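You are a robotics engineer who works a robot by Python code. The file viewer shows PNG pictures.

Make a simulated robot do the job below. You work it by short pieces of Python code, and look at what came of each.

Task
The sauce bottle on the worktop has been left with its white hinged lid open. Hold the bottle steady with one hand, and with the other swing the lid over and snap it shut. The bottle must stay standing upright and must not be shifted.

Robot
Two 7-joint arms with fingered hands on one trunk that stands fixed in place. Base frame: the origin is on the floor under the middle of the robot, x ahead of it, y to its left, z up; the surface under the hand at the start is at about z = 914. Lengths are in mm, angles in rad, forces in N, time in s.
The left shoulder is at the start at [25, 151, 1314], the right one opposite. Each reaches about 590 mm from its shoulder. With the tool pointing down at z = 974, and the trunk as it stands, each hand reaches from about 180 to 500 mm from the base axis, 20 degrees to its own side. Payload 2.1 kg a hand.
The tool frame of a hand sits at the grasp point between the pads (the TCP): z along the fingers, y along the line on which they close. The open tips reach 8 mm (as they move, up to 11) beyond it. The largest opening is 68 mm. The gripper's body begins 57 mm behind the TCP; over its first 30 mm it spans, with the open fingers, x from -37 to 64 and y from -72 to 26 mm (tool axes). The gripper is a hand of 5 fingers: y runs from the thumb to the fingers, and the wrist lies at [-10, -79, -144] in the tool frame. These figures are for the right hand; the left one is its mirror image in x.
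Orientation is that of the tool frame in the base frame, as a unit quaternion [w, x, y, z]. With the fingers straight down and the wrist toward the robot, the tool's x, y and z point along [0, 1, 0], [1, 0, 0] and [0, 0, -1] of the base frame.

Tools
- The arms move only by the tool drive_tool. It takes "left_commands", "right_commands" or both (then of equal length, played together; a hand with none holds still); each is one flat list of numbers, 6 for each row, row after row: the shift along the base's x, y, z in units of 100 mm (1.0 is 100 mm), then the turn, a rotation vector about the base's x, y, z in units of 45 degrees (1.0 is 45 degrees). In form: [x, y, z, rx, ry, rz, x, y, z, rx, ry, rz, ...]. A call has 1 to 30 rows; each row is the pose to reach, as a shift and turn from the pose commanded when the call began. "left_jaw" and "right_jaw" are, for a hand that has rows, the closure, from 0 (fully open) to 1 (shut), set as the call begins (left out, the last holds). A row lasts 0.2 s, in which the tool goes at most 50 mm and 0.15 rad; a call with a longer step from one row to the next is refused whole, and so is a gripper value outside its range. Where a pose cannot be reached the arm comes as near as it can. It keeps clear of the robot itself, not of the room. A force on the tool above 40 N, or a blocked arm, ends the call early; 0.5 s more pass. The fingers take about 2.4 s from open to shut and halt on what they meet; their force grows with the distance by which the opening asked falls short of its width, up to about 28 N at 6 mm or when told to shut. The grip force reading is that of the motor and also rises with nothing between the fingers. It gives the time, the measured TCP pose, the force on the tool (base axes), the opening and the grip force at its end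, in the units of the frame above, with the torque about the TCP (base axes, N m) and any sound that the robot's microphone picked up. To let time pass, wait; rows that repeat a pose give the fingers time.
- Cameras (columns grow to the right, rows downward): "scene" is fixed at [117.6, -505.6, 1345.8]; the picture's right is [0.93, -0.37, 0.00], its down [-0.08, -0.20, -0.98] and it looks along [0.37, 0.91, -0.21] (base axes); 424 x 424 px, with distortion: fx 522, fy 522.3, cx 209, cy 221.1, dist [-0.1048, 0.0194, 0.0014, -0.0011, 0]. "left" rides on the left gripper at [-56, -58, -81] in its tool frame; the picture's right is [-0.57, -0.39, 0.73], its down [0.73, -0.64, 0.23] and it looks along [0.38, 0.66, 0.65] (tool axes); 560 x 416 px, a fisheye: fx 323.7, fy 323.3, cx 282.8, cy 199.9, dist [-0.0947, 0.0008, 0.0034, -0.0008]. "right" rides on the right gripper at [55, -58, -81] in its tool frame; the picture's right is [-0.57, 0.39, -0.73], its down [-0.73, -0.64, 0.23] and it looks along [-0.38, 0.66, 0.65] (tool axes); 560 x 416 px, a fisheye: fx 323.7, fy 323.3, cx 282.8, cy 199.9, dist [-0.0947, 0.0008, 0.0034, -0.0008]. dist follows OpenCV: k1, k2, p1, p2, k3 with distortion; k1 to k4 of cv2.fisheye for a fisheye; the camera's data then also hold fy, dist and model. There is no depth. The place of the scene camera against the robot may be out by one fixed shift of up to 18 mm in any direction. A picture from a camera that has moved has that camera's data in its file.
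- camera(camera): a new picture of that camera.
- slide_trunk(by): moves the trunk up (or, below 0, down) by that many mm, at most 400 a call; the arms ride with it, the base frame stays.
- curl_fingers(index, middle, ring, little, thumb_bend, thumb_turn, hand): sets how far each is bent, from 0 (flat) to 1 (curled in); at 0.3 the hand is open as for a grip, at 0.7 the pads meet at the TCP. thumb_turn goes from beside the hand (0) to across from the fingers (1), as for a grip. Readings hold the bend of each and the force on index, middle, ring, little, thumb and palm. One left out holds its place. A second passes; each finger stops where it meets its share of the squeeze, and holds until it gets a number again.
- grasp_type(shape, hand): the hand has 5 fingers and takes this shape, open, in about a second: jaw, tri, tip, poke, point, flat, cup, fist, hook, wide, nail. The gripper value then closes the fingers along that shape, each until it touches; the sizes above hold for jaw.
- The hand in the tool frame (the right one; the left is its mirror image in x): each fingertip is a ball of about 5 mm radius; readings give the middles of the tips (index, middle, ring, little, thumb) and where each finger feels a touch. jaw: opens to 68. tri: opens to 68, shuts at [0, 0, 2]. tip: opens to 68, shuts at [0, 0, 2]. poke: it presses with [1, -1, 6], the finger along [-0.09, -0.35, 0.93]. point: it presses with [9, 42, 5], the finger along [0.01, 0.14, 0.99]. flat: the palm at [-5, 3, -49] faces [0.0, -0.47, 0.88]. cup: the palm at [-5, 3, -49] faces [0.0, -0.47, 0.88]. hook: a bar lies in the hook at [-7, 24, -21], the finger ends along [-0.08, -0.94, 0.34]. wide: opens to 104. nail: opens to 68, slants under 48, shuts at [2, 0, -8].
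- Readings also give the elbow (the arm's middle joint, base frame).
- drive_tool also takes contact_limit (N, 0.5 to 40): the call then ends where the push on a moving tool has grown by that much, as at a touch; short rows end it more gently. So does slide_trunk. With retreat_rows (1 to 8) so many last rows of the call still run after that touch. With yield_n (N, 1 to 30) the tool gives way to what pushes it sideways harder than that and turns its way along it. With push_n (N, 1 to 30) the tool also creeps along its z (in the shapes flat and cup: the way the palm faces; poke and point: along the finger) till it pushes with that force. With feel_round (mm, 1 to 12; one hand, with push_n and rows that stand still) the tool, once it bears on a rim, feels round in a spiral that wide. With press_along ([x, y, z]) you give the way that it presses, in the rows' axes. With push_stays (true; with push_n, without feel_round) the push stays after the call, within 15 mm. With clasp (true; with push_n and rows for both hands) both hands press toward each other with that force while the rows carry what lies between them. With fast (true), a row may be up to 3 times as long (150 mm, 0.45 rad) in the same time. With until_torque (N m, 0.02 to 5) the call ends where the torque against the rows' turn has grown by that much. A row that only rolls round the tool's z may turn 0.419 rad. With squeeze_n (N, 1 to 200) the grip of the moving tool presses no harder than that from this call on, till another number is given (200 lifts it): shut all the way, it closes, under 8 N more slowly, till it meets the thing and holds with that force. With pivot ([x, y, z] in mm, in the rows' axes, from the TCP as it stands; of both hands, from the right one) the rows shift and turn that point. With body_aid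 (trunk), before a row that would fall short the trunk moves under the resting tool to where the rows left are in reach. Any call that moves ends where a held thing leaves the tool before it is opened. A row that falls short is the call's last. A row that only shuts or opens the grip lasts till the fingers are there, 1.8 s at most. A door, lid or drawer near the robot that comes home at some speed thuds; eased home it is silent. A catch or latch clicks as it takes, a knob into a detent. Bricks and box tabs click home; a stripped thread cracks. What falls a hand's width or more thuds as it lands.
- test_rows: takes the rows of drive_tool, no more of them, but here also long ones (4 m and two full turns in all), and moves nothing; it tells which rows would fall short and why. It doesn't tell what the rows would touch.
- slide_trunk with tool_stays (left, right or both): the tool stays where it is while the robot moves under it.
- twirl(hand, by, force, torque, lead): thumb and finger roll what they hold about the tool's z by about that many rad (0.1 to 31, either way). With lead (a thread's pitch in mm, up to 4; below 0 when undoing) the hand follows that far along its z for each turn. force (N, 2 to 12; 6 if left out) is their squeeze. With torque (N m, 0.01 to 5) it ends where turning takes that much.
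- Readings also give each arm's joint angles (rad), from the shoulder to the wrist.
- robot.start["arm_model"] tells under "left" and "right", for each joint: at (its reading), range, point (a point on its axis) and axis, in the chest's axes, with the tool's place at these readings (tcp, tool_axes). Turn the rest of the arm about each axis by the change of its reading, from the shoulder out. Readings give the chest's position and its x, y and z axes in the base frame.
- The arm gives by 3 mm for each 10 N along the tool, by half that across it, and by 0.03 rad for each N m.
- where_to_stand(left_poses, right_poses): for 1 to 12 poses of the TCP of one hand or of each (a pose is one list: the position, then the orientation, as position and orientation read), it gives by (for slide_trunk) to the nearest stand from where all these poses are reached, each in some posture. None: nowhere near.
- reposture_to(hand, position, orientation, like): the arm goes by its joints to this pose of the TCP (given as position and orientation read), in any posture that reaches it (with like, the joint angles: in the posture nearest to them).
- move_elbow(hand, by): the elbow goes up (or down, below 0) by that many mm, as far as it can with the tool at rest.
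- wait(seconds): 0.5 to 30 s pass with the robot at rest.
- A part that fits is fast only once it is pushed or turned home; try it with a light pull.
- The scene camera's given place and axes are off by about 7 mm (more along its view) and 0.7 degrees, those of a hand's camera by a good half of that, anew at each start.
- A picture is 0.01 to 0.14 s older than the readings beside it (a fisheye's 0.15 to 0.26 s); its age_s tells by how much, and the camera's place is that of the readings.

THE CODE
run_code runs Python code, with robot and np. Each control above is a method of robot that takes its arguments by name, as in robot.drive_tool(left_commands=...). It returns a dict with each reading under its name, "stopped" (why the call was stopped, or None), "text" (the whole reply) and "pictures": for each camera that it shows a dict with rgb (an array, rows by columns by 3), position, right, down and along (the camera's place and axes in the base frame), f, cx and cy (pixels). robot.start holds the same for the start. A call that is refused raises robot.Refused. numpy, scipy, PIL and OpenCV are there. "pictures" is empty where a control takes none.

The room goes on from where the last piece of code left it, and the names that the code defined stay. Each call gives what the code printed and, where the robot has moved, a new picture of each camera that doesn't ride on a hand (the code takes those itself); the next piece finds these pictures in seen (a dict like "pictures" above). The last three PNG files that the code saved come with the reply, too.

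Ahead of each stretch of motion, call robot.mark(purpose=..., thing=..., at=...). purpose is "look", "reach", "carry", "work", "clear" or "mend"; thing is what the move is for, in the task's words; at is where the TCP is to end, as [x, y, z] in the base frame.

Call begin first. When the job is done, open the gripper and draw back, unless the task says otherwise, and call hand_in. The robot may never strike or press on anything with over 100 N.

Request:
begin()

```text
The code runs in /workdir/runs/start0.
time_s: 0.0
left_position: [292.5, 278.8, 1369.9]
left_orientation: [0.0, 0.708, 0.707, 0.0]
left_ft_force: [1.5, 0.8, 0.7]
left_torque: [0.01, 0.01, 0.01]
left_width: 67.5
left_gripper_force: 0.0
left_shape: jaw
left_bend: [0.3, 0.3, 0.3, 0.3, 0.3, 0.97]
left_finger forces: [0.1, 0.0, 0.0, 0.0, 0.0, 0.0]
left_fingertips: [[-3.7, 37.9, 2.0], [7.0, 38.9, 3.5], [17.7, 39.1, 0.1], [27.7, 36.8, -12.3], [-0.1, -39.0, 1.1]]
left_joint angles: [0.147, 2.044, 0.436, 1.775, 1.948, -1.365, 0.386]
left_elbow: [35.4, 341.3, 1425.0]
right_position: [411.9, -56.7, 1346.4]
right_orientation: [0.001, 0.708, 0.707, -0.001]
right_ft_force: [0.1, -0.2, -0.4]
right_torque: [-0.01, 0.0, -0.02]
right_width: 67.6
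right_gripper_force: 0.2
right_shape: jaw
right_bend: [0.3, 0.3, 0.3, 0.3, 0.3, 0.97]
right_finger forces: [0.0, 0.0, 0.0, 0.0, 0.1, 0.1]
right_fingertips: [[4.1, 37.9, 2.4], [-7.0, 38.8, 3.1], [-18.3, 39.6, 0.4], [-28.4, 37.1, -12.1], [-0.3, -38.8, 0.4]]
right_joint angles: [1.696, 0.251, -0.827, 1.344, 0.876, -1.937, 0.754]
right_elbow: [235.6, -187.6, 1354.1]
trunk travel left (down, up): [-553.0, 351.0]
chest position: [10.3, 1.6, 1315.0]
chest axes: [[0.9997, -0.0004, -0.0251], [0.0004, 1.0, -0.0014], [0.0251, 0.0014, 0.9997]]
at 0 s; pictures: scene
```

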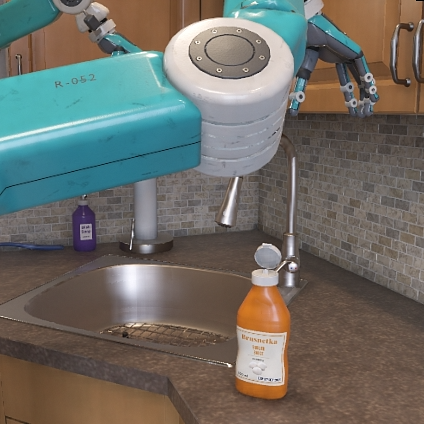

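```python
import numpy as np, cv2
from PIL import Image
st=robot.start
print({k:v for k,v in st.items() if k not in('pictures','text')})
P={}
for c in ['scene','left','right']:
    r=robot.camera(camera=c)
    p=r['pictures'][c]; P[c]=p
    print(c,{k:v for k,v in p.items() if k!='rgb'})
    Image.fromarray(p['rgb']).resize((p['rgb'].shape[1]*2,p['rgb'].shape[0]*2),Image.LANCZOS).save(f'{c}0.png')
```

```text
{'stopped': None, 'time_s': 0.0, 'left_position': [292.5, 278.8, 1369.9], 'left_orientation': [0.0, 0.708, 0.707, 0.0], 'left_ft_force': [1.5, 0.8, 0.7], 'left_torque': [0.01, 0.01, 0.01], 'left_width': 67.5, 'left_gripper_force': 0.0, 'left_shape': 'jaw', 'left_bend': [0.3, 0.3, 0.3, 0.3, 0.3, 0.97], 'left_finger forces': [0.1, 0.0, 0.0, 0.0, 0.0, 0.0], 'left_fingertips': [[-3.7, 37.9, 2.0], [7.0, 38.9, 3.5], [17.7, 39.1, 0.1], [27.7, 36.8, -12.3], [-0.1, -39.0, 1.1]], 'left_joint angles': [0.147, 2.044, 0.436, 1.775, 1.948, -1.365, 0.386], 'left_elbow': [35.4, 341.3, 1425.0], 'right_position': [411.9, -56.7, 1346.4], 'right_orientation': [0.001, 0.708, 0.707, -0.001], 'right_ft_force': [0.1, -0.2, -0.4], 'right_torque': [-0.01, 0.0, -0.02], 'right_width': 67.6, 'right_gripper_force': 0.2, 'right_shape': 'jaw', 'right_bend': [0.3, 0.3, 0.3, 0.3, 0.3, 0.97], 'right_finger forces': [0.0, 0.0, 0.0, 0.0, 0.1, 0.1], 'right_fingertips': [[4.1, 37.9, 2.4], [-7.0, 38.8, 3.1], [-18.3, 39.6, 0.4], [-28.4, 37.1, -12.1], [-0.3, -38.8, 0.4]], 'right_joint angles': [1.696, 0.251, -0.827, 1.344, 0.876, -1.937, 0.754], 'right_elbow': [235.6, -187.6, 1354.1], 'trunk travel left (down, up)': [-553.0, 351.0], 'chest position': [10.3, 1.6, 1315.0], 'chest axes': [[0.9997, -0.0004, -0.0251], [0.0004, 1.0, -0.0014], [0.0251, 0.0014, 0.9997]], 'arm_model': {'left': {'at': [0.14661, 2.04361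, 0.43651, 1.77587, 1.94761, -1.36467, 0.38659], 'range': [[-1.15192, 2.96706], [-0.40143, 2.56563], [-2.56563, 2.56563], [0.03491, 2.51327], [-2.86234, 2.86234], [-2.00713, 2.00713], [-3.00197, 3.00197]], 'point': [[15.3, 89.8, 0.3], [15.3, 149.0, 0.4], [10.8, 207.3, 30.0], [21.7, 338.4, 111.9], [78.3, 335.6, 151.8], [192.9, 284.8, 207.3], [227.2, 284.9, 164.3]], 'axis': [[0.0, -1.0, -0.0014], [0.9888, -0.0002, 0.1495], [0.0681, -0.8896, -0.4515], [0.5386, 0.4138, -0.7339], [-0.8361, 0.3703, -0.4048], [-0.2952, -0.9256, -0.237], [-0.6238, -0.0012, 0.7816]], 'slides': [False, False, False, False, False, False, False], 'tcp': [276.1, 275.2, 65.7], 'tool_axes': [[0.0006, 1.0, 0.002], [0.9996, -0.0006, 0.0278], [0.0278, 0.002, -0.9996]]}, 'right': {'at': [1.69594, 0.25098, -0.82764, 1.34321, 0.87598, -1.93697, 0.75346], 'range': [[-1.15192, 2.96706], [-0.40143, 2.56563], [-2.56563, 2.56563], [0.03491, 2.51327], [-2.86234, 2.86234], [-2.00713, 2.00713], [-3.00197, 3.00197]], 'point': [[15.3, -93.5, 0.1], [15.3, -152.7, 0.0], [78.3, -169.0, 8.1], [227.5, -188.9, 44.7], [270.6, -158.0, 89.3], [313.0, -70.5, 186.0], [347.3, -70.4, 143.0]], 'axis': [[0.0, -1.0, -0.0014], [0.1283, 0.0014, -0.9917], [0.9607, -0.2486, 0.1239], [-0.2612, -0.6564, 0.7078], [0.3089, 0.6379, 0.7055], [0.5354, -0.7297, 0.4254], [0.6234, 0.0016, -0.7819]], 'slides': [False, False, False, False, False, False, False], 'tcp': [396.1, -60.3, 44.4], 'tool_axes': [[-0.0006, 1.0, 0.0016], [0.9996, 0.0005, 0.0274], [0.0274, 0.0016, -0.9996]]}}}
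scene {'position': array([ 117.6, -505.6, 1345.8]), 'right': array([ 0.9274, -0.3742,  0.    ]), 'down': array([-0.0793, -0.1964, -0.9773]), 'along': array([ 0.3657,  0.9063, -0.2118]), 'f': 522.0, 'cx': 209.0, 'cy': 221.1, 'fy': 522.3, 'dist': array([-0.1048,  0.0194,  0.0014, -0.0011,  0.    ]), 'model': 'radial', 'age_s': 0.106}
left {'position': array([ 233.2,  223. , 1451.7]), 'right': array([-0.3862, -0.5651, -0.7291]), 'down': array([-0.6398,  0.7334, -0.2296]), 'along': array([ 0.6645,  0.3778, -0.6448]), 'f': 323.7, 'cx': 282.8, 'cy': 199.9, 'fy': 323.3, 'dist': array([-0.0947,  0.0008,  0.0034, -0.0008]), 'model': 'fisheye', 'age_s': 0.184}
right {'position': array([ 353. ,   -1.7, 1427.4]), 'right': array([ 0.3888, -0.5635,  0.7288]), 'down': array([-0.6401, -0.7342, -0.2262]), 'along': array([ 0.6627, -0.3785, -0.6462]), 'f': 323.7, 'cx': 282.8, 'cy': 199.9, 'fy': 323.3, 'dist': array([-0.0947,  0.0008,  0.0034, -0.0008]), 'model': 'fisheye', 'age_s': 0.242}
at 0 s; pictures: scene0.png, left0.png, right0.png
```

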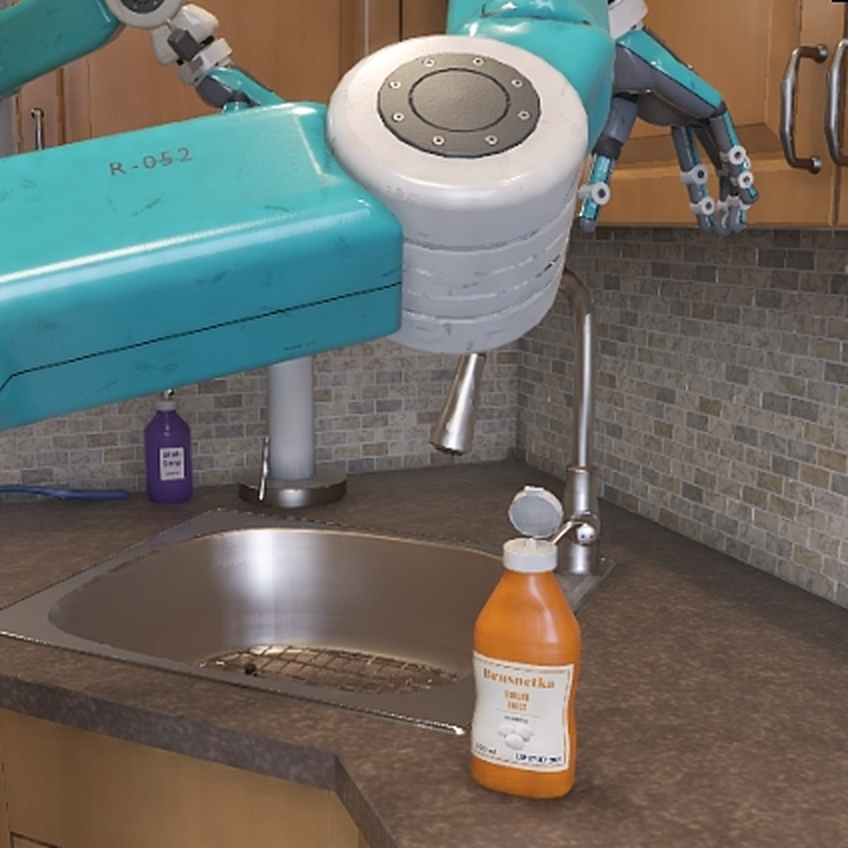

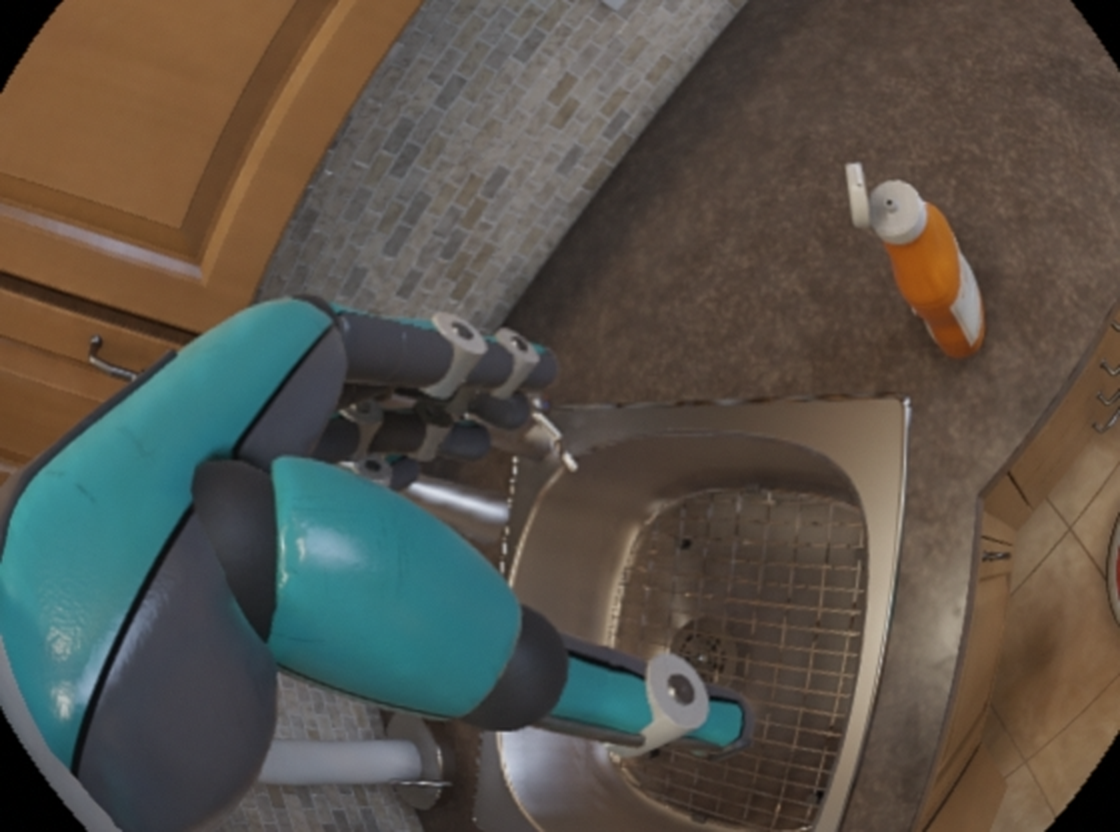

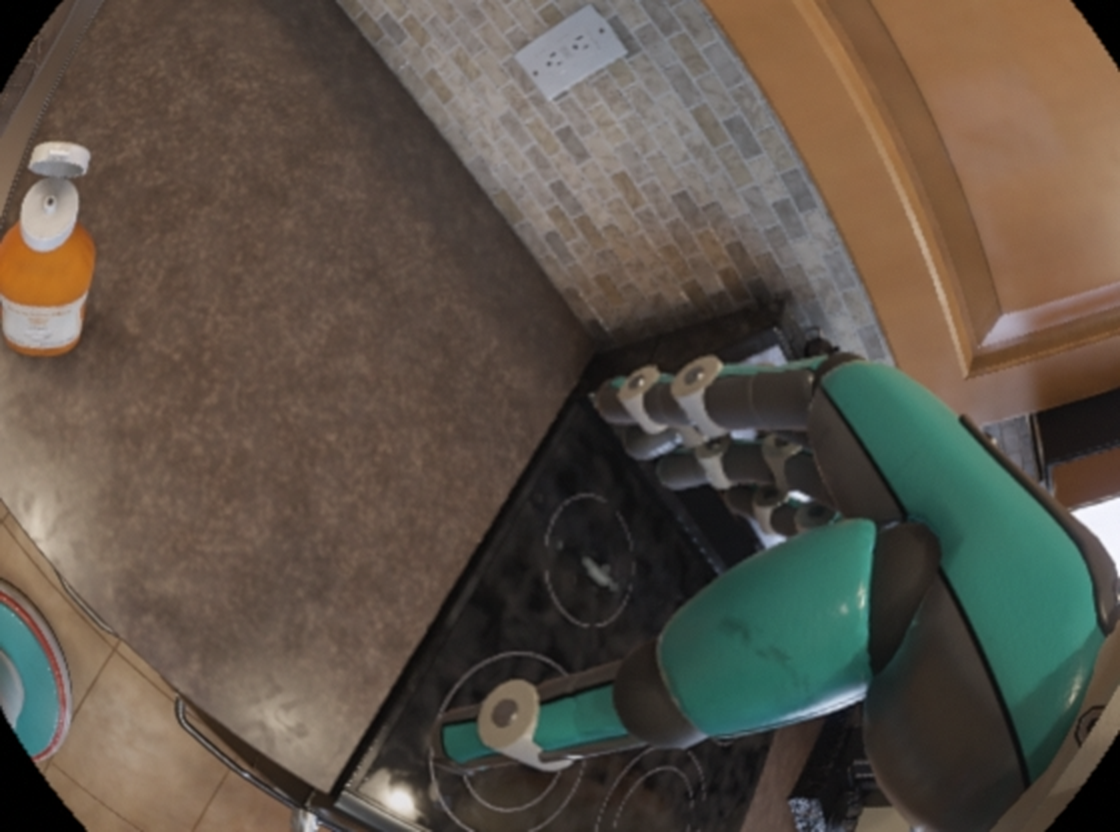

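```python
def crop(p,x0,y0,x1,y1,s,name,grid=10):
    im=Image.fromarray(p['rgb'][y0:y1,x0:x1]).resize(((x1-x0)*s,(y1-y0)*s),Image.BICUBIC)
    a=np.array(im)
    for x in range((x0//grid+1)*grid,x1,grid):
        X=int((x-x0+.5)*s); cv2.line(a,(X,0),(X,8),(255,255,0),1); cv2.putText(a,str(x),(X-12,20),0,0.4,(255,255,0),1)
        for y in range((y0//grid+1)*grid,y1,grid):
            cv2.circle(a,(X,int((y-y0+.5)*s)),1,(0,255,255),-1)
    for y in range((y0//grid+1)*grid,y1,grid):
        Y=int((y-y0+.5)*s); cv2.line(a,(0,Y),(8,Y),(255,255,0),1); cv2.putText(a,str(y),(10,Y+4),0,0.4,(255,255,0),1)
    Image.fromarray(a).save(name); return a
def ray(p,u,v):
    K=np.array([[p['f'],0,p['cx']],[0,p['fy'],p['cy']],[0,0,1]])
    pt=np.array([[[u,v]]],float)
    if p['model']=='fisheye': n=cv2.fisheye.undistortPoints(pt,K,np.array(p['dist'],float))[0,0]
    else: n=cv2.undistortPoints(pt,K,np.array(p['dist'],float))[0,0]
    d=n[0]*np.array(p['right'])+n[1]*np.array(p['down'])+np.array(p['along'])
    return np.array(p['position'],float),d/np.linalg.norm(d)
def proj(p,X):
    X=np.atleast_2d(np.array(X,float))-p['position']
    c=np.stack([X@p['right'],X@p['down'],X@p['along']],1)
    K=np.array([[p['f'],0,p['cx']],[0,p['fy'],p['cy']],[0,0,1]])
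    if p['model']=='fisheye': o=cv2.fisheye.projectPoints(c[None],np.zeros(3),np.zeros(3),K,np.array(p['dist'],float))[0]
    else: o=cv2.projectPoints(c,np.zeros(3),np.zeros(3),K,np.array(p['dist'],float))[0]
    return o.reshape(-1,2)
def tri(rs):
    A=np.zeros((3,3));b=np.zeros(3)
    for o,d in rs:
        M=np.eye(3)-np.outer(d,d);A+=M;b+=M@o
    X=np.linalg.solve(A,b)
    return X,[round(float(np.linalg.norm(np.cross(X-o,d))),1) for o,d in rs]
def onz(r,z):
    o,d=r; return o+d*(z-o[2])/d[2]
crop(P['scene'],220,230,310,410,6,'a.png')
crop(P['left'],410,70,510,190,9,'b.png')
crop(P['right'],0,60,80,190,8,'c.png')
```

```text
at 0 s; pictures: a.png, b.png, c.png
```

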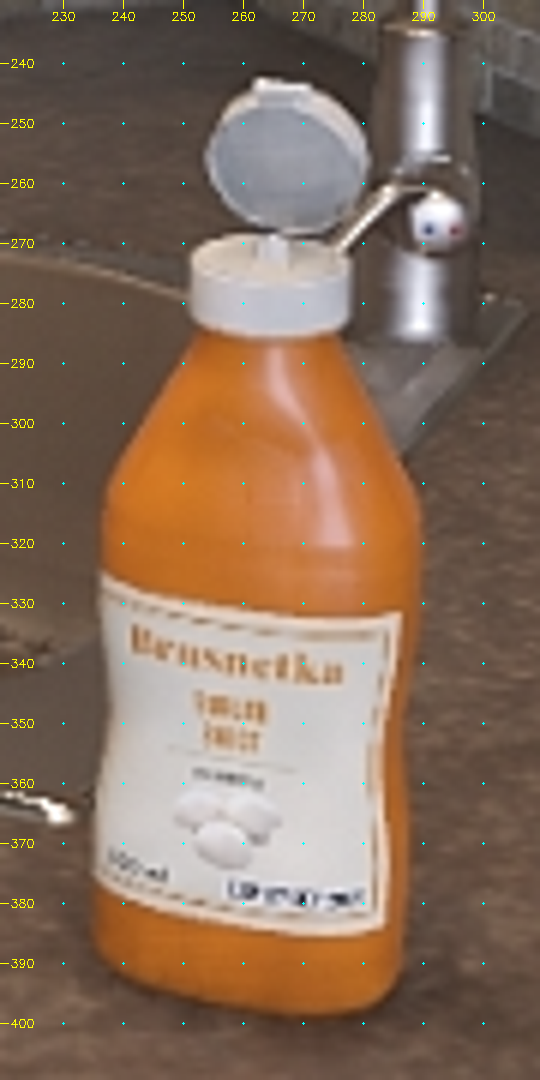

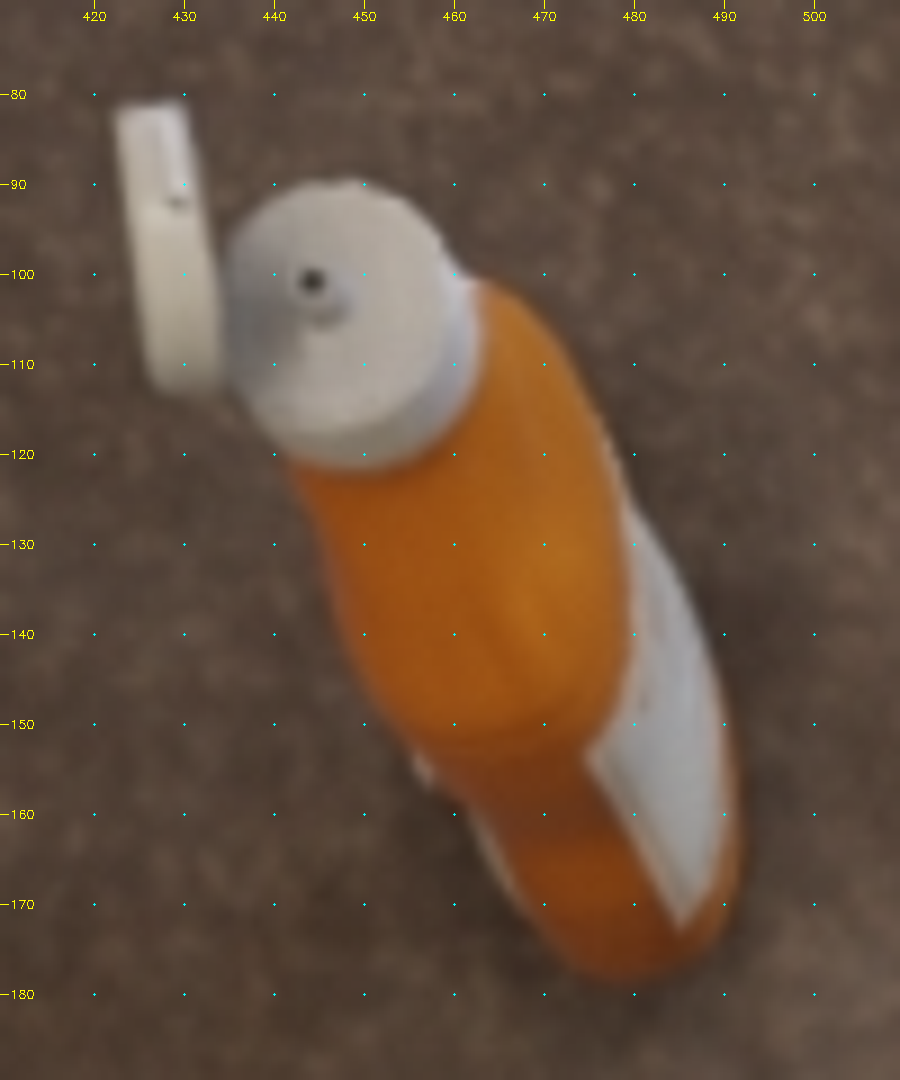

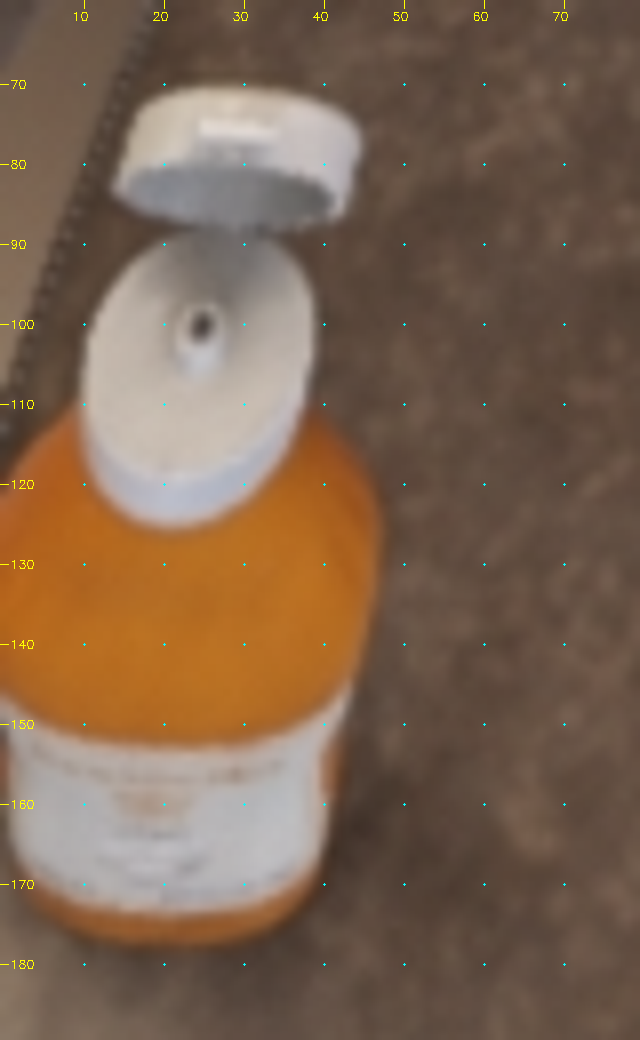

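```python
S,L,R=P['scene'],P['left'],P['right']
def t3(s,l,r):
    rs=[ray(p,*q) for p,q in zip((S,L,R),(s,l,r)) if q]
    X,e=tri(rs); print(X.round(1),e); return X
print('nozzle');N=t3((265,268.3),(444.3,100.6),(24.7,100.2)); t3(None,(444.3,100.6),(24.7,100.2))
print('tab');T=t3((266.5,243.3),(428.3,86.5),(29.2,75.7));t3(None,(428.3,86.5),(29.2,75.7))
print('cap top centre');C=t3((264.8,272.5),(446.7,103.4),(24.3,103.7))
print('label top left');t3((236.2,325),(474.5,153.3),None)
print('label bot left');t3((235,376),(485.3,173),None)
for nm,p,pts in [('L',L,[(434,104),(436,95),(441,90.5),(447,89.5),(454,91.5),(458.5,98),(459,105),(456,112),(450,116.5),(444,117.3),(437,113)]),('R',R,[(10,110),(12,99),(19,90.5),(28,88),(36,91),(38.7,99),(36,110),(28,117.5),(20,119),(13,116.5)])]:
    Q=np.array([onz(ray(p,*q),C[2]) for q in pts])[:,:2]
    A=np.c_[2*Q,np.ones(len(Q))];s=np.linalg.lstsq(A,(Q**2).sum(1),rcond=None)[0]
    print(nm,s[:2],np.sqrt(s[2]+s[0]**2+s[1]**2))
print('bottom')
for q in [(235.5,388),(240,393.5),(250,396),(260,397.7),(270,398.7),(280,397),(286,391)]: print(onz(ray(S,*q),914).round())
for q in [(471,175),(479,179),(487,176),(492,168),(492,158)]: print(onz(ray(L,*q),914).round())
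for q in [(4,172),(12,176.5),(22,177.7),(32,176),(39,170)]: print(onz(ray(R,*q),914).round())
```

```text
nozzle
[ 462.9  145.3 1113.9] [6.0, 2.2, 4.2]
[ 460.   146.5 1113.2] [1.3, 1.3]
tab
[ 467.7  150.4 1150.6] [5.3, 1.4, 4.2]
[ 464.5  151.4 1151.2] [1.3, 1.3]
cap top centre
[ 462.4  144.9 1107.3] [6.3, 2.7, 4.0]
label top left
[ 428.2  163.7 1023.1] [4.2, 4.2]
label bot left
[427.5 165.2 936.7] [4.7, 4.7]
L [460.90982636 146.58005926] 20.10665696618147
R [458.46339925 145.53722903] 20.103558770642795
bottom
[435. 169. 914.]
[435. 151. 914.]
[446. 139. 914.]
[458. 128. 914.]
[471. 120. 914.]
[487. 118. 914.]
[505. 130. 914.]
[451. 185. 914.]
[434. 180. 914.]
[425. 166. 914.]
[426. 148. 914.]
[438. 134. 914.]
[422. 156. 914.]
[431. 138. 914.]
[446. 123. 914.]
[463. 112. 914.]
[480. 110. 914.]
at 0 s; pictures: none, as the robot has not moved
```

```python
def model(c,yaw,ang,R_=20,th=9,a=42,b=23,hg=21):
    h=np.array([np.cos(yaw),np.sin(yaw),0]); w=np.array([-h[1],h[0],0]); z=np.array([0,0,1.])
    c=np.array(c,float);t=np.linspace(0,2*np.pi,60)[:,None]
    cur=[c+R_*(np.cos(t)*h+np.sin(t)*w), c-15*z+R_*(np.cos(t)*h+np.sin(t)*w)]
    H=c+hg*h; e=-h*np.cos(ang)+z*np.sin(ang); n=h*np.sin(ang)+z*np.cos(ang)
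    for k in (0,th): cur.append(H+hg*e+k*n+R_*(np.cos(t)*e+np.sin(t)*w))
    se=lambda x:np.sign(x)*np.abs(x)**(2/2.6)
    for zz in (916,1040): cur.append(np.array([c[0],c[1],zz])+b*se(np.cos(t))*h+a*se(np.sin(t))*w)
    return cur
def over(p,box,s,cur,name,off=(0,0)):
    x0,y0,x1,y1=box
    a=crop(p,x0,y0,x1,y1,s,name)
    for cu in cur:
        q=(proj(p,cu)+off-[x0,y0]+.5)*s
        cv2.polylines(a,[q.round().astype(np.int32)],False,(0,255,0),1)
    Image.fromarray(a).save(name)
cur=model([460,146,1106.5],np.radians(45),np.radians(73))
Nn=[460,146,1113]
over(S,(220,230,310,410),6,cur,'a.png',np.array([265,268.3])-proj(S,Nn)[0])
over(L,(410,70,510,190),9,cur,'b.png',np.array([444.3,100.6])-proj(L,Nn)[0])
over(R,(0,60,80,190),8,cur,'c.png',np.array([24.7,100.2])-proj(R,Nn)[0])
```

```text
at 0 s; pictures: a.png, b.png, c.png
```

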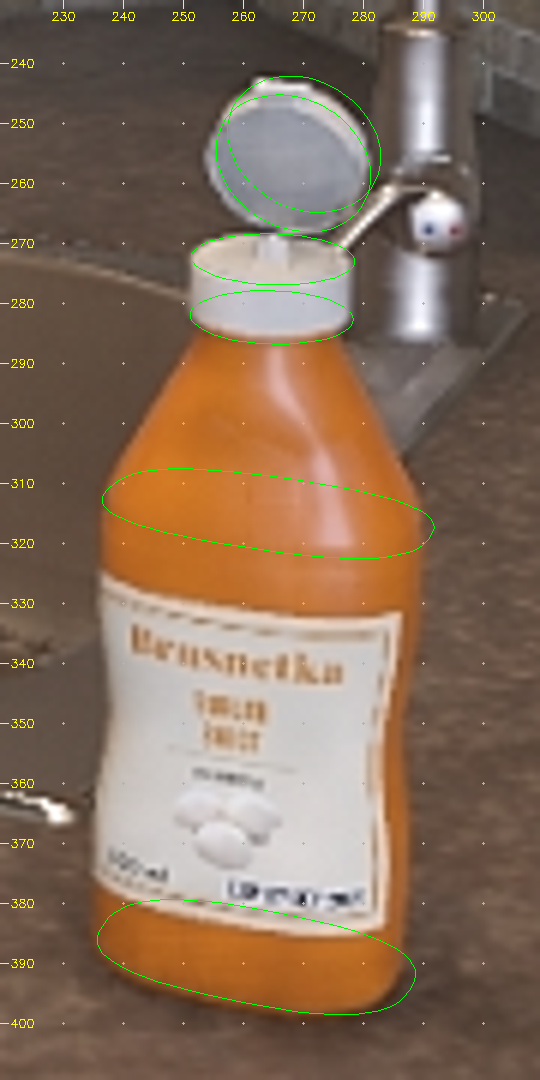

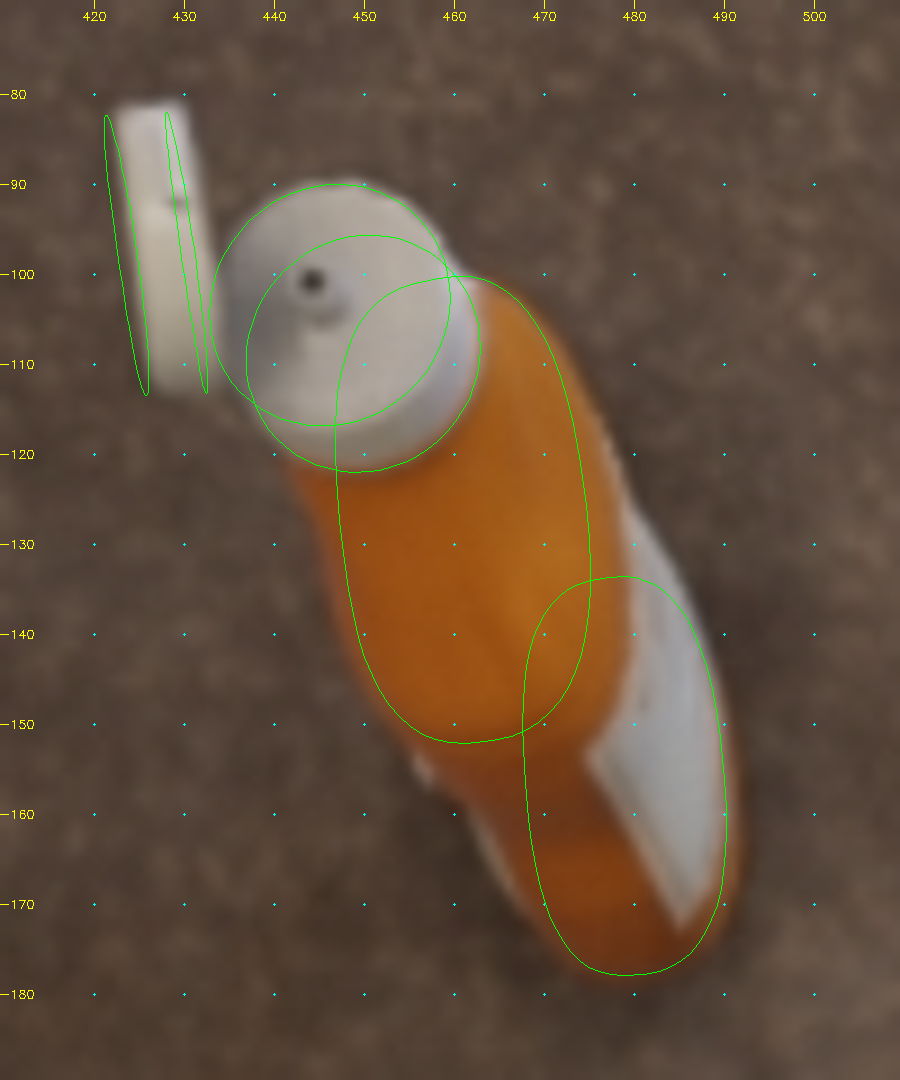

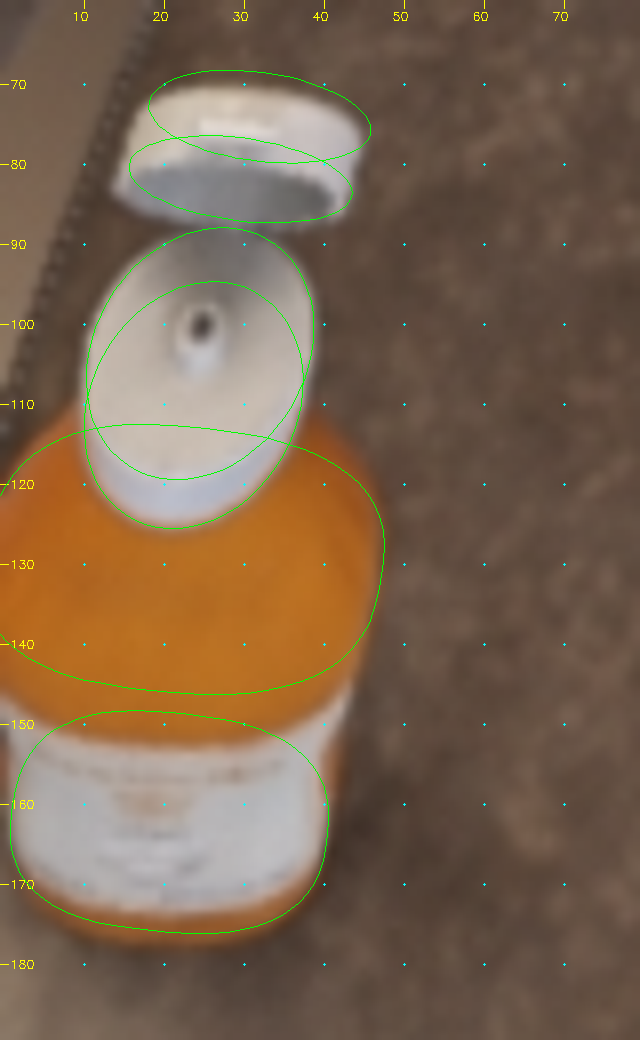

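```python
from scipy.spatial.transform import Rotation as Ro, Slerp
print('counter edge');
for q in [(0,337),(80,355),(168,377),(198,423)]: print(onz(ray(S,*q),914).round())
for q in [(490,247),(558,152),(465,400)]: print(onz(ray(L,*q),914).round())
for q in [(60,318),(165,396)]: print(onz(ray(R,*q),914).round())
print('spout'); t3((226,225),(255,257),None)
print('faucet base',onz(ray(S,290,286),914).round())
def quat(M): 
    q=Ro.from_matrix(M).as_quat(); return [float(q[3]),float(q[0]),float(q[1]),float(q[2])]
def mat(q): return Ro.from_quat([q[1],q[2],q[3],q[0]]).as_matrix()
yaw=np.radians(47); h=np.array([np.cos(yaw),np.sin(yaw),0]); w=np.array([-h[1],h[0],0]); Z=np.array([0,0,1.])
C=np.array([460,146,1106.5])
ML=np.c_[-Z,h,-w]
pl=np.array([460,146,990.])+5*w
print(np.linalg.det(ML))
def MR(yaw_deg,lean_deg):
    a=np.radians(yaw_deg); f=np.array([np.cos(a),np.sin(a),0]); x=np.array([-f[1],f[0],0])
    l=np.radians(lean_deg); z=-Z*np.cos(l)+f*np.sin(l); y=np.cross(z,x); return np.c_[x,y,z]
for lean in (10,20,30,40,50):
  for yw in (35,47):
    M=MR(yw,lean)
    ps=[C+34*h+60*Z,C+30*h+35*Z,C-10*h+8*Z]
    try:
        r=robot.where_to_stand(left_poses=[list(pl)+quat(ML),list(pl+70*w)+quat(ML)],right_poses=[list(p)+quat(M) for p in ps]); print(lean,yw,r['text'])
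    except Exception as e: print(e)
```

```text
counter edge
[ 87. 507. 914.]
[223. 375. 914.]
[347. 243. 914.]
[346. 102. 914.]
[335. 248. 914.]
[334.  33. 914.]
[136. 435. 914.]
[337. -75. 914.]
[ 340. -305.  914.]
spout
[ 583.6  554.7 1083.5] [4.0, 4.0]
faucet base [765. 560. 914.]
1.0
10 35 by: None
10 47 by: None
20 35 by: None
20 47 by: None
30 35 by: None
30 47 by: None
40 35 by: None
40 47 by: None
50 35 by: -200.0
50 47 by: None
at 0 s; pictures: scene
```

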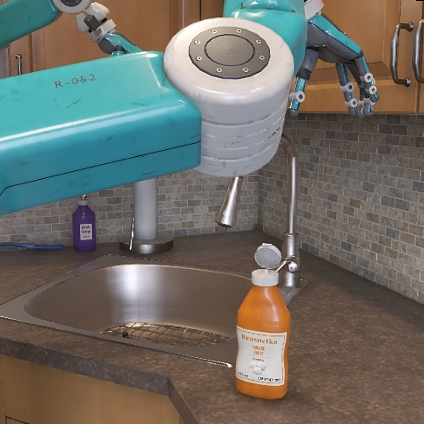

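```python
def wts(l=None,r=None):
    k={}
    if l: k['left_poses']=[[float(v) for v in p]+quat(M) for p,M in l]
    if r: k['right_poses']=[[float(v) for v in p]+quat(M) for p,M in r]
    return robot.where_to_stand(**k)['by']
print('A left hold',wts(l=[(pl,ML),(pl+70*w,ML)]))
ps=[C+34*h+50*Z,C+28*h+35*Z,C-10*h+8*Z]
for lean in (20,30,40,50,60,70):
    print('A right lean',lean,[wts(r=[(p,MR(yw,lean)) for p in ps]) for yw in (25,35,47)], 'press only',wts(r=[(ps[2],MR(35,lean))]))
for lean in (-10,0,10,20,30,40):
    print('B left lean',lean,[wts(l=[(p,MR(yw,lean)) for p in ps]) for yw in (-43,-20,0,20,47)])
for yw in (47,30,15,0):
    a=np.radians(yw); z=np.array([np.cos(a),np.sin(a),0]); M=np.c_[Z,np.cross(z,Z),z]
    print('B right hold',yw,[wts(r=[(np.array([460,146,zz]),M)]) for zz in (990,1030,1070)])
```

```text
A left hold -200.0
A right lean 20 [None, None, None] press only -100.0
A right lean 30 [None, None, None] press only -100.0
A right lean 40 [None, None, None] press only -200.0
A right lean 50 [-200.0, -200.0, None] press only -200.0
A right lean 60 [-200.0, -200.0, -200.0] press only -200.0
A right lean 70 [-200.0, -200.0, -200.0] press only -200.0
B left lean -10 [None, None, None, None, None]
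B left lean 0 [None, 0.0, 0.0, 0.0, 0.0]
B left lean 10 [None, -100.0, 0.0, 0.0, -100.0]
B left lean 20 [-100.0, -100.0, 0.0, -100.0, -100.0]
B left lean 30 [-100.0, -100.0, 0.0, 0.0, -100.0]
B left lean 40 [-100.0, -100.0, 0.0, 0.0, -100.0]
B right hold 47 [-400.0, -300.0, -300.0]
B right hold 30 [-400.0, -300.0, -300.0]
B right hold 15 [None, None, None]
B right hold 0 [None, None, None]
at 0 s; pictures: scene
```

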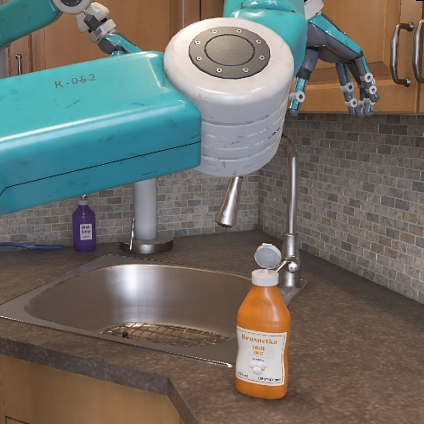

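```python
from scipy.optimize import least_squares
AM=st['arm_model']; CH0=np.array(st['chest position']); CA=np.array(st['chest axes']).T
def fk(hand,q,ch=CH0,ca=CA):
    m=AM[hand]; Rm=np.eye(3); t=np.zeros(3); pts=[]
    for i in range(7):
        p=np.array(m['point'][i]); a=np.array(m['axis'][i]); a=a/np.linalg.norm(a)
        pts.append(ch+ca@(Rm@p+t))
        Ri=Ro.from_rotvec(a*(q[i]-m['at'][i])).as_matrix()
        t=t+Rm@(p-Ri@p); Rm=Rm@Ri
    return ch+ca@(Rm@np.array(m['tcp'])+t), ca@Rm@np.array(m['tool_axes']).T, np.array(pts)
for hd in('left','right'):
    p,M,pts=fk(hd,st[hd+'_joint angles']); print(p.round(1),st[hd+'_position'],M.round(3),pts.round(),st[hd+'_elbow'])
def ik(hand,p,M,q0,ch,wq=0.5):
    rg=np.array(AM[hand]['range']); q0=np.clip(q0,rg[:,0]+.03,rg[:,1]-.03)
    def f(q):
        a,B,_=fk(hand,q,ch); return np.r_[a-p,200*Ro.from_matrix(B@M.T).as_rotvec(),wq*(q-q0)]
    s=least_squares(f,q0,bounds=(rg[:,0]+.02,rg[:,1]-.02)); return s.x,np.linalg.norm(s.fun[:6])
rng=np.random.default_rng(0)
for dz in(-100,-150,-200):
    print(dz)
    for k in range(6):
        rg=np.array(AM['left']['range']); q,e=ik('left',pl,ML,rng.uniform(rg[:,0],rg[:,1]),CH0+[0,0,dz])
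        print('  L',q.round(2),round(e,1),fk('left',q,CH0+[0,0,dz])[2][3].round())
    for lean in(20,30,40,50):
        q,e=ik('right',ps[1],MR(35,lean),np.array(st['right_joint angles']),CH0+[0,0,dz]); print('  R',lean,q.round(2),round(e,1),fk('right',q,CH0+[0,0,dz])[2][3].round())
```

```text
[ 288.   276.9 1373.5] [292.5, 278.8, 1369.9] [[ 0.001  1.     0.003]
 [ 1.    -0.001  0.001]
 [ 0.001  0.003 -1.   ]] [[  26.   91. 1315.]
 [  26.  151. 1315.]
 [  22.  209. 1344.]
 [  35.  340. 1426.]
 [  92.  337. 1464.]
 [ 208.  287. 1517.]
 [ 242.  287. 1473.]] [35.4, 341.3, 1425.0]
[ 407.3  -58.7 1349.7] [411.9, -56.7, 1346.4] [[-0.     1.     0.003]
 [ 1.     0.     0.001]
 [ 0.001  0.003 -1.   ]] [[  26.  -92. 1315.]
 [  26. -151. 1315.]
 [  89. -167. 1321.]
 [ 239. -187. 1354.]
 [ 283. -156. 1398.]
 [ 328.  -69. 1493.]
 [ 361.  -69. 1450.]] [235.6, -187.6, 1354.1]
-100
  L [ 1.29  0.63 -2.29  1.34  2.33  1.11  1.09] 0.0 [ 200.  264. 1142.]
  L [ 0.23  0.15 -0.03  1.37 -1.57  0.11 -2.98] 3.5 [  95.  184. 1009.]
  L [ 0.23  0.16 -0.03  1.37 -1.57  0.11 -2.98] 3.5 [  95.  184. 1009.]
  L [ 0.24  0.2  -0.09  1.34 -0.95  0.07  2.73] 0.0 [  96.  192. 1011.]
  L [ 0.23  0.16 -0.03  1.37 -1.57  0.11 -2.98] 3.5 [  95.  184. 1009.]
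  L [ 0.23  0.16 -0.03  1.37 -1.57  0.11 -2.98] 3.5 [  95.  184. 1009.]
  R 20 [ 1.68 -0.38 -1.56  0.42  1.35 -0.64  0.33] 8.9 [ 218.  -46. 1232.]
  R 30 [ 1.44 -0.31 -1.06  0.67  0.62 -0.67  0.44] 0.0 [ 226.  -63. 1197.]
  R 40 [ 1.32 -0.21 -1.09  0.89  0.32 -0.58  0.69] 0.0 [ 230.  -83. 1170.]
  R 50 [ 1.17 -0.2  -0.99  0.98 -0.05 -0.45  0.85] 0.0 [ 222.  -86. 1141.]
-150
  L [ 0.24  0.02  0.15  1.59 -2.32  0.35 -2.37] 0.0 [ 97. 160. 957.]
  L [ 1.14  0.87 -1.77  1.59 -0.85 -0.88 -2.43] 0.0 [ 167.  301. 1090.]
  L [ 0.94  0.88 -1.5   1.59 -0.89 -0.78 -2.54] 0.0 [ 154.  302. 1070.]
  L [ 0.26  0.39 -0.25  1.59  2.84  0.21 -0.85] 0.0 [ 98. 228. 972.]
  L [ 0.23  0.25 -0.1   1.59 -2.84  0.21 -1.6 ] 0.0 [ 95. 203. 963.]
  L [ 0.25  0.35 -0.21  1.59 -0.14 -0.2   2.09] 0.0 [ 97. 221. 969.]
  R 20 [ 1.81 -0.38 -1.57  0.4   1.48 -0.72  0.28] 14.1 [ 214.  -46. 1207.]
  R 30 [ 1.59 -0.37 -0.97  0.56  0.73 -0.74  0.33] 0.0 [ 222.  -54. 1179.]
  R 40 [ 1.46 -0.23 -1.05  0.87  0.47 -0.66  0.61] 0.0 [ 233.  -80. 1149.]
  R 50 [ 1.33 -0.19 -1.02  1.    0.14 -0.55  0.8 ] 0.0 [ 232.  -89. 1122.]
-200
  L [ 0.28  0.23 -0.03  1.77 -2.84  0.44 -1.61] 0.0 [105. 200. 916.]
  L [ 0.45 -0.38  0.57  1.77  0.66 -0.81  0.47] 0.0 [131.  82. 934.]
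  L [2.95 1.96 2.55 2.24 1.93 0.88 0.48] 148.8 [  26.  347. 1016.]
  L [ 1.37  0.22  1.74  0.05  2.84  0.64 -2.98] 137.6 [ 227.  222. 1064.]
  L [ 0.45 -0.38  0.57  1.77  0.66 -0.81  0.47] 0.0 [131.  82. 934.]
  L [ 0.76  0.91 -1.07  1.77 -0.63 -0.66 -2.98] 0.0 [ 137.  310. 1012.]
  R 20 [ 1.94 -0.38 -1.57  0.37  1.6  -0.78  0.23] 23.6 [ 207.  -46. 1180.]
  R 30 [ 1.9  -0.38 -1.55  0.38  1.5  -0.64  0.29] 5.2 [ 210.  -46. 1173.]
  R 40 [ 1.61 -0.28 -0.98  0.74  0.62 -0.7   0.48] 0.0 [ 229.  -70. 1133.]
  R 50 [ 1.48 -0.21 -1.01  0.95  0.32 -0.61  0.72] 0.0 [ 235.  -85. 1106.]
at 0 s; pictures: none, as the robot has not moved
```

```python
def rows_from(p0,M0,poses):
    o=[]
    for p,M in poses: o+=list((np.array(p)-p0)/100)+list(Ro.from_matrix(M@M0.T).as_rotvec()/(np.pi/4))
    return [float(v) for v in o]
def interp(p0,M0,p1,M1,n):
    rv=Ro.from_matrix(M1@M0.T).as_rotvec()
    return [(p0+(p1-p0)*k/n,Ro.from_rotvec(rv*k/n).as_matrix()@M0) for k in range(1,n+1)]
pL0=np.array(st['left_position']);ML0=mat(st['left_orientation']);pR0=np.array(st['right_position']);MR0=mat(st['right_orientation'])
for dz in (120,160,200):
    U=dz*Z
    print('====',dz)
    print('L',robot.test_rows(left_commands=rows_from(pL0,ML0,[(pl+80*w+U,ML),(pl+U,ML)]))['text'])
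    for lean in (35,42,50):
        print('R',lean,robot.test_rows(right_commands=rows_from(pR0,MR0,[(C+30*h+58*Z+U,MR(35,lean)),(C+30*h+33*Z+U,MR(35,lean)),(ps[2]+U,MR(35,22))]))['text'])
```

```text
==== 120
L every row is in reach
left fingertips at the last pose, as now bent (base frame): [[481.0, 175.0, 1115.0], [483.0, 175.0, 1104.0], [481.0, 177.0, 1093.0], [470.0, 183.0, 1083.0], [428.0, 119.0, 1111.0]]
R 35 every row is in reach
right fingertips at the last pose, as now bent (base frame): [[478.0, 161.0, 1248.0], [485.0, 153.0, 1247.0], [491.0, 143.0, 1250.0], [491.0, 132.0, 1260.0], [422.0, 117.0, 1220.0]]
R 42 every row is in reach
right fingertips at the last pose, as now bent (base frame): [[478.0, 161.0, 1248.0], [485.0, 153.0, 1247.0], [491.0, 143.0, 1250.0], [491.0, 132.0, 1260.0], [422.0, 117.0, 1220.0]]
R 50 every row is in reach
right fingertips at the last pose, as now bent (base frame): [[478.0, 161.0, 1248.0], [485.0, 153.0, 1247.0], [491.0, 143.0, 1250.0], [491.0, 132.0, 1260.0], [422.0, 117.0, 1220.0]]
==== 160
L every row is in reach
left fingertips at the last pose, as now bent (base frame): [[481.0, 175.0, 1155.0], [483.0, 175.0, 1144.0], [481.0, 177.0, 1133.0], [470.0, 183.0, 1123.0], [428.0, 119.0, 1151.0]]
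R 35 every row is in reach
right fingertips at the last pose, as now bent (base frame): [[478.0, 161.0, 1288.0], [485.0, 153.0, 1287.0], [491.0, 143.0, 1290.0], [491.0, 132.0, 1300.0], [422.0, 117.0, 1260.0]]
R 42 every row is in reach
right fingertips at the last pose, as now bent (base frame): [[478.0, 161.0, 1288.0], [485.0, 153.0, 1287.0], [491.0, 143.0, 1290.0], [491.0, 132.0, 1300.0], [422.0, 117.0, 1260.0]]
R 50 every row is in reach
right fingertips at the last pose, as now bent (base frame): [[478.0, 161.0, 1288.0], [485.0, 153.0, 1287.0], [491.0, 143.0, 1290.0], [491.0, 132.0, 1300.0], [422.0, 117.0, 1260.0]]
==== 200
L every row is in reach
left fingertips at the last pose, as now bent (base frame): [[481.0, 175.0, 1195.0], [483.0, 175.0, 1184.0], [481.0, 177.0, 1173.0], [470.0, 183.0, 1163.0], [428.0, 119.0, 1191.0]]
R 35 right hand would fall short: row 1 (row 1: joint 2 at its end (1 is at the shoulder); short by 6.0 mm and 0.017 rad; another posture of the arm reaches the last pose; with body_aid the robot looks for a place from which the rows are in reach)
right fingertips at the last pose, as now bent (base frame): [[478.0, 161.0, 1328.0], [485.0, 153.0, 1327.0], [491.0, 143.0, 1330.0], [491.0, 132.0, 1340.0], [422.0, 117.0, 1300.0]]
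R 42 every row is in reach
right fingertips at the last pose, as now bent (base frame): [[478.0, 161.0, 1328.0], [485.0, 153.0, 1327.0], [491.0, 143.0, 1330.0], [491.0, 132.0, 1340.0], [422.0, 117.0, 1300.0]]
R 50 every row is in reach
right fingertips at the last pose, as now bent (base frame): [[478.0, 161.0, 1328.0], [485.0, 153.0, 1327.0], [491.0, 143.0, 1330.0], [491.0, 132.0, 1340.0], [422.0, 117.0, 1300.0]]
at 0 s; pictures: scene
```

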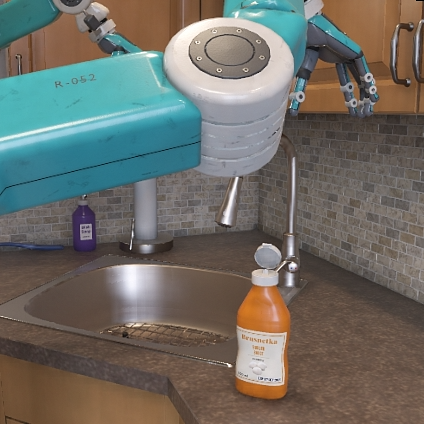

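```python
def show(r,hands=('left','right')):
    print('t',r['time_s'],'stopped',r['stopped'])
    for k,v in r.items():
        if k in('text','pictures','time_s','stopped'): continue
        if any(k.startswith(hd) for hd in hands) or not k.startswith(('left','right')): print(' ',k,v)
pl=np.array([460,146,998.])+3*w
robot.mark(purpose='reach',thing='sauce bottle',at=[float(v) for v in pl])
r=robot.slide_trunk(by=-140)
r=robot.grasp_type(shape='wide',hand='left')
print(r['text'])
def pose(r,hd): return np.array(r[hd+'_position'],float),mat(r[hd+'_orientation'])
def ease(p0,M0,p1,M1,n,ctrl=None,rot_end=1.0):
    rv=Ro.from_matrix(M1@M0.T).as_rotvec(); o=[]
    sm=lambda u:0.5*u+0.5*(3*u*u-2*u**3)
    for k in range(1,n+1):
        s=sm(k/n); sr=sm(min(1,k/n/rot_end))
        p=p0+(p1-p0)*s if ctrl is None else (1-s)**2*p0+2*s*(1-s)*ctrl+s*s*p1
        o.append((p,Ro.from_rotvec(rv*sr).as_matrix()@M0))
    return o
p0,M0=pose(r,'left'); pre=pl+70*w
path=ease(p0,M0,pre,ML,17,ctrl=pre+45*w+25*Z)
print(np.degrees(np.linalg.norm(Ro.from_matrix(ML@M0.T).as_rotvec())))
print(robot.test_rows(left_commands=rows_from(p0,M0,path+[(pl,ML)]))['text'])
ch=np.array(r['chest position']); q=np.array(r['left_joint angles'])
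for p,M in path+[(pl,ML)]:
    q,e=ik('left',p-[4.5,2,-3.4],M,q,ch); pts=fk('left',q,ch)[2]; print(p.round(),q.round(2),round(e,1),pts[3].round(),pts[5].round())
```

```text
time_s: 3.2
left_position: [292.5, 279.0, 1230.6]
left_orientation: [0.0, 0.708, 0.707, -0.002]
left_ft_force: [-0.1, -0.1, -0.2]
left_torque: [-0.01, -0.05, -0.02]
left_width: 102.4
left_gripper_force: 0.0
left_shape: wide
left_bend: [0.13, 0.16, 0.14, 0.01, 0.0, 1.0]
left_finger forces: [0.0, 0.2, 0.1, 0.0, 0.1, 0.0]
left_fingertips: [[-3.7, 55.2, -9.6], [6.7, 55.0, -8.1], [17.8, 53.3, -9.3], [29.7, 50.0, -24.1], [-0.6, -55.8, -9.0]]
left_joint angles: [0.234, 2.026, 0.422, 1.801, 1.948, -1.395, 0.396]
left_elbow: [37.5, 343.2, 1282.1]
right_position: [411.7, -56.7, 1207.2]
right_orientation: [0.001, 0.708, 0.707, -0.001]
right_ft_force: [0.0, 0.7, 0.0]
right_torque: [0.0, 0.03, -0.04]
right_width: 67.6
right_gripper_force: 0.1
right_shape: jaw
right_bend: [0.3, 0.3, 0.3, 0.3, 0.3, 0.97]
right_finger forces: [0.1, 0.0, 0.0, 0.1, 0.1, 0.1]
right_fingertips: [[4.1, 37.9, 2.4], [-7.0, 38.8, 3.1], [-18.3, 39.6, 0.4], [-28.4, 37.1, -12.1], [-0.3, -38.8, 0.4]]
right_joint angles: [1.682, 0.218, -0.728, 1.398, 0.792, -2.023, 0.733]
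right_elbow: [248.0, -180.7, 1200.2]
trunk travel left (down, up): [-413.0, 491.0]
chest position: [18.2, 3.1, 1172.3]
chest axes: [[0.998, -0.0001, -0.0625], [0.0, 1.0, -0.0014], [0.0625, 0.0014, 0.998]]
99.10113289587996
every row is in reach
left fingertips at the last pose, as now bent (base frame): [[486.0, 194.0, 1002.0], [487.0, 192.0, 991.0], [486.0, 192.0, 980.0], [472.0, 200.0, 969.0], [412.0, 112.0, 999.0]]
[ 298.  275. 1217.] [ 0.21  1.98  0.39  1.85  1.92 -1.34  0.46] 0.0 [  39.  348. 1271.] [ 211.  289. 1362.]
[ 305.  271. 1199.] [ 0.23  1.91  0.34  1.92  1.86 -1.29  0.55] 0.0 [  41.  355. 1255.] [ 214.  291. 1341.]
[ 313.  266. 1180.] [ 0.25  1.8   0.29  1.99  1.76 -1.24  0.65] 0.0 [  44.  363. 1234.] [ 216.  293. 1316.]
[ 321.  260. 1159.] [ 0.28  1.65  0.26  2.05  1.63 -1.24  0.75] 0.0 [  51.  369. 1201.] [ 219.  295. 1289.]
[ 330.  254. 1138.] [ 0.22  1.45  0.32  2.11  1.47 -1.27  0.84] 0.0 [  61.  370. 1158.] [ 221.  297. 1260.]
[ 339.  248. 1117.] [ 0.13  1.3   0.36  2.15  1.34 -1.23  0.9 ] 0.0 [  63.  365. 1124.] [ 223.  297. 1229.]
[ 349.  241. 1096.] [ 0.06  1.16  0.37  2.17  1.23 -1.16  0.95] 0.0 [  60.  356. 1095.] [ 225.  296. 1198.]
[ 357.  235. 1077.] [ 0.01  1.04  0.35  2.18  1.12 -1.07  0.99] 0.0 [  56.  345. 1068.] [ 227.  294. 1167.]
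[ 366.  229. 1060.] [-0.02  0.91  0.31  2.17  1.02 -0.97  1.02] 0.0 [  52.  330. 1044.] [ 228.  290. 1137.]
[ 374.  223. 1045.] [-0.04  0.79  0.28  2.15  0.95 -0.88  1.04] 0.0 [  48.  312. 1022.] [ 230.  285. 1109.]
[ 381.  218. 1033.] [-0.06  0.68  0.25  2.11  0.89 -0.78  1.04] 0.0 [  45.  294. 1004.] [ 232.  279. 1083.]
[ 387.  213. 1022.] [-0.06  0.57  0.23  2.07  0.85 -0.69  1.04] 0.0 [ 43. 275. 990.] [ 234.  271. 1060.]
[ 393.  208. 1014.] [-0.07  0.48  0.21  2.02  0.83 -0.59  1.04] 0.0 [ 42. 258. 980.] [ 236.  263. 1040.]
[ 397.  204. 1008.] [-0.06  0.41  0.2   1.98  0.83 -0.51  1.04] 0.0 [ 41. 243. 972.] [ 238.  255. 1023.]
[ 401.  201. 1003.] [-0.06  0.35  0.18  1.94  0.84 -0.43  1.03] 0.0 [ 41. 231. 967.] [ 240.  247. 1010.]
[ 404.  198. 1000.] [-0.06  0.3   0.17  1.91  0.84 -0.37  1.03] 0.0 [ 42. 221. 964.] [241. 240. 999.]
[407. 196. 998.] [-0.05  0.27  0.16  1.88  0.85 -0.32  1.03] 0.0 [ 43. 214. 961.] [243. 234. 992.]
[458. 148. 998.] [ 0.19  0.06  0.09  1.68  0.67 -0.33  0.98] 0.0 [ 94. 168. 961.] [294. 186. 992.]
at 3 s; pictures: scene
```

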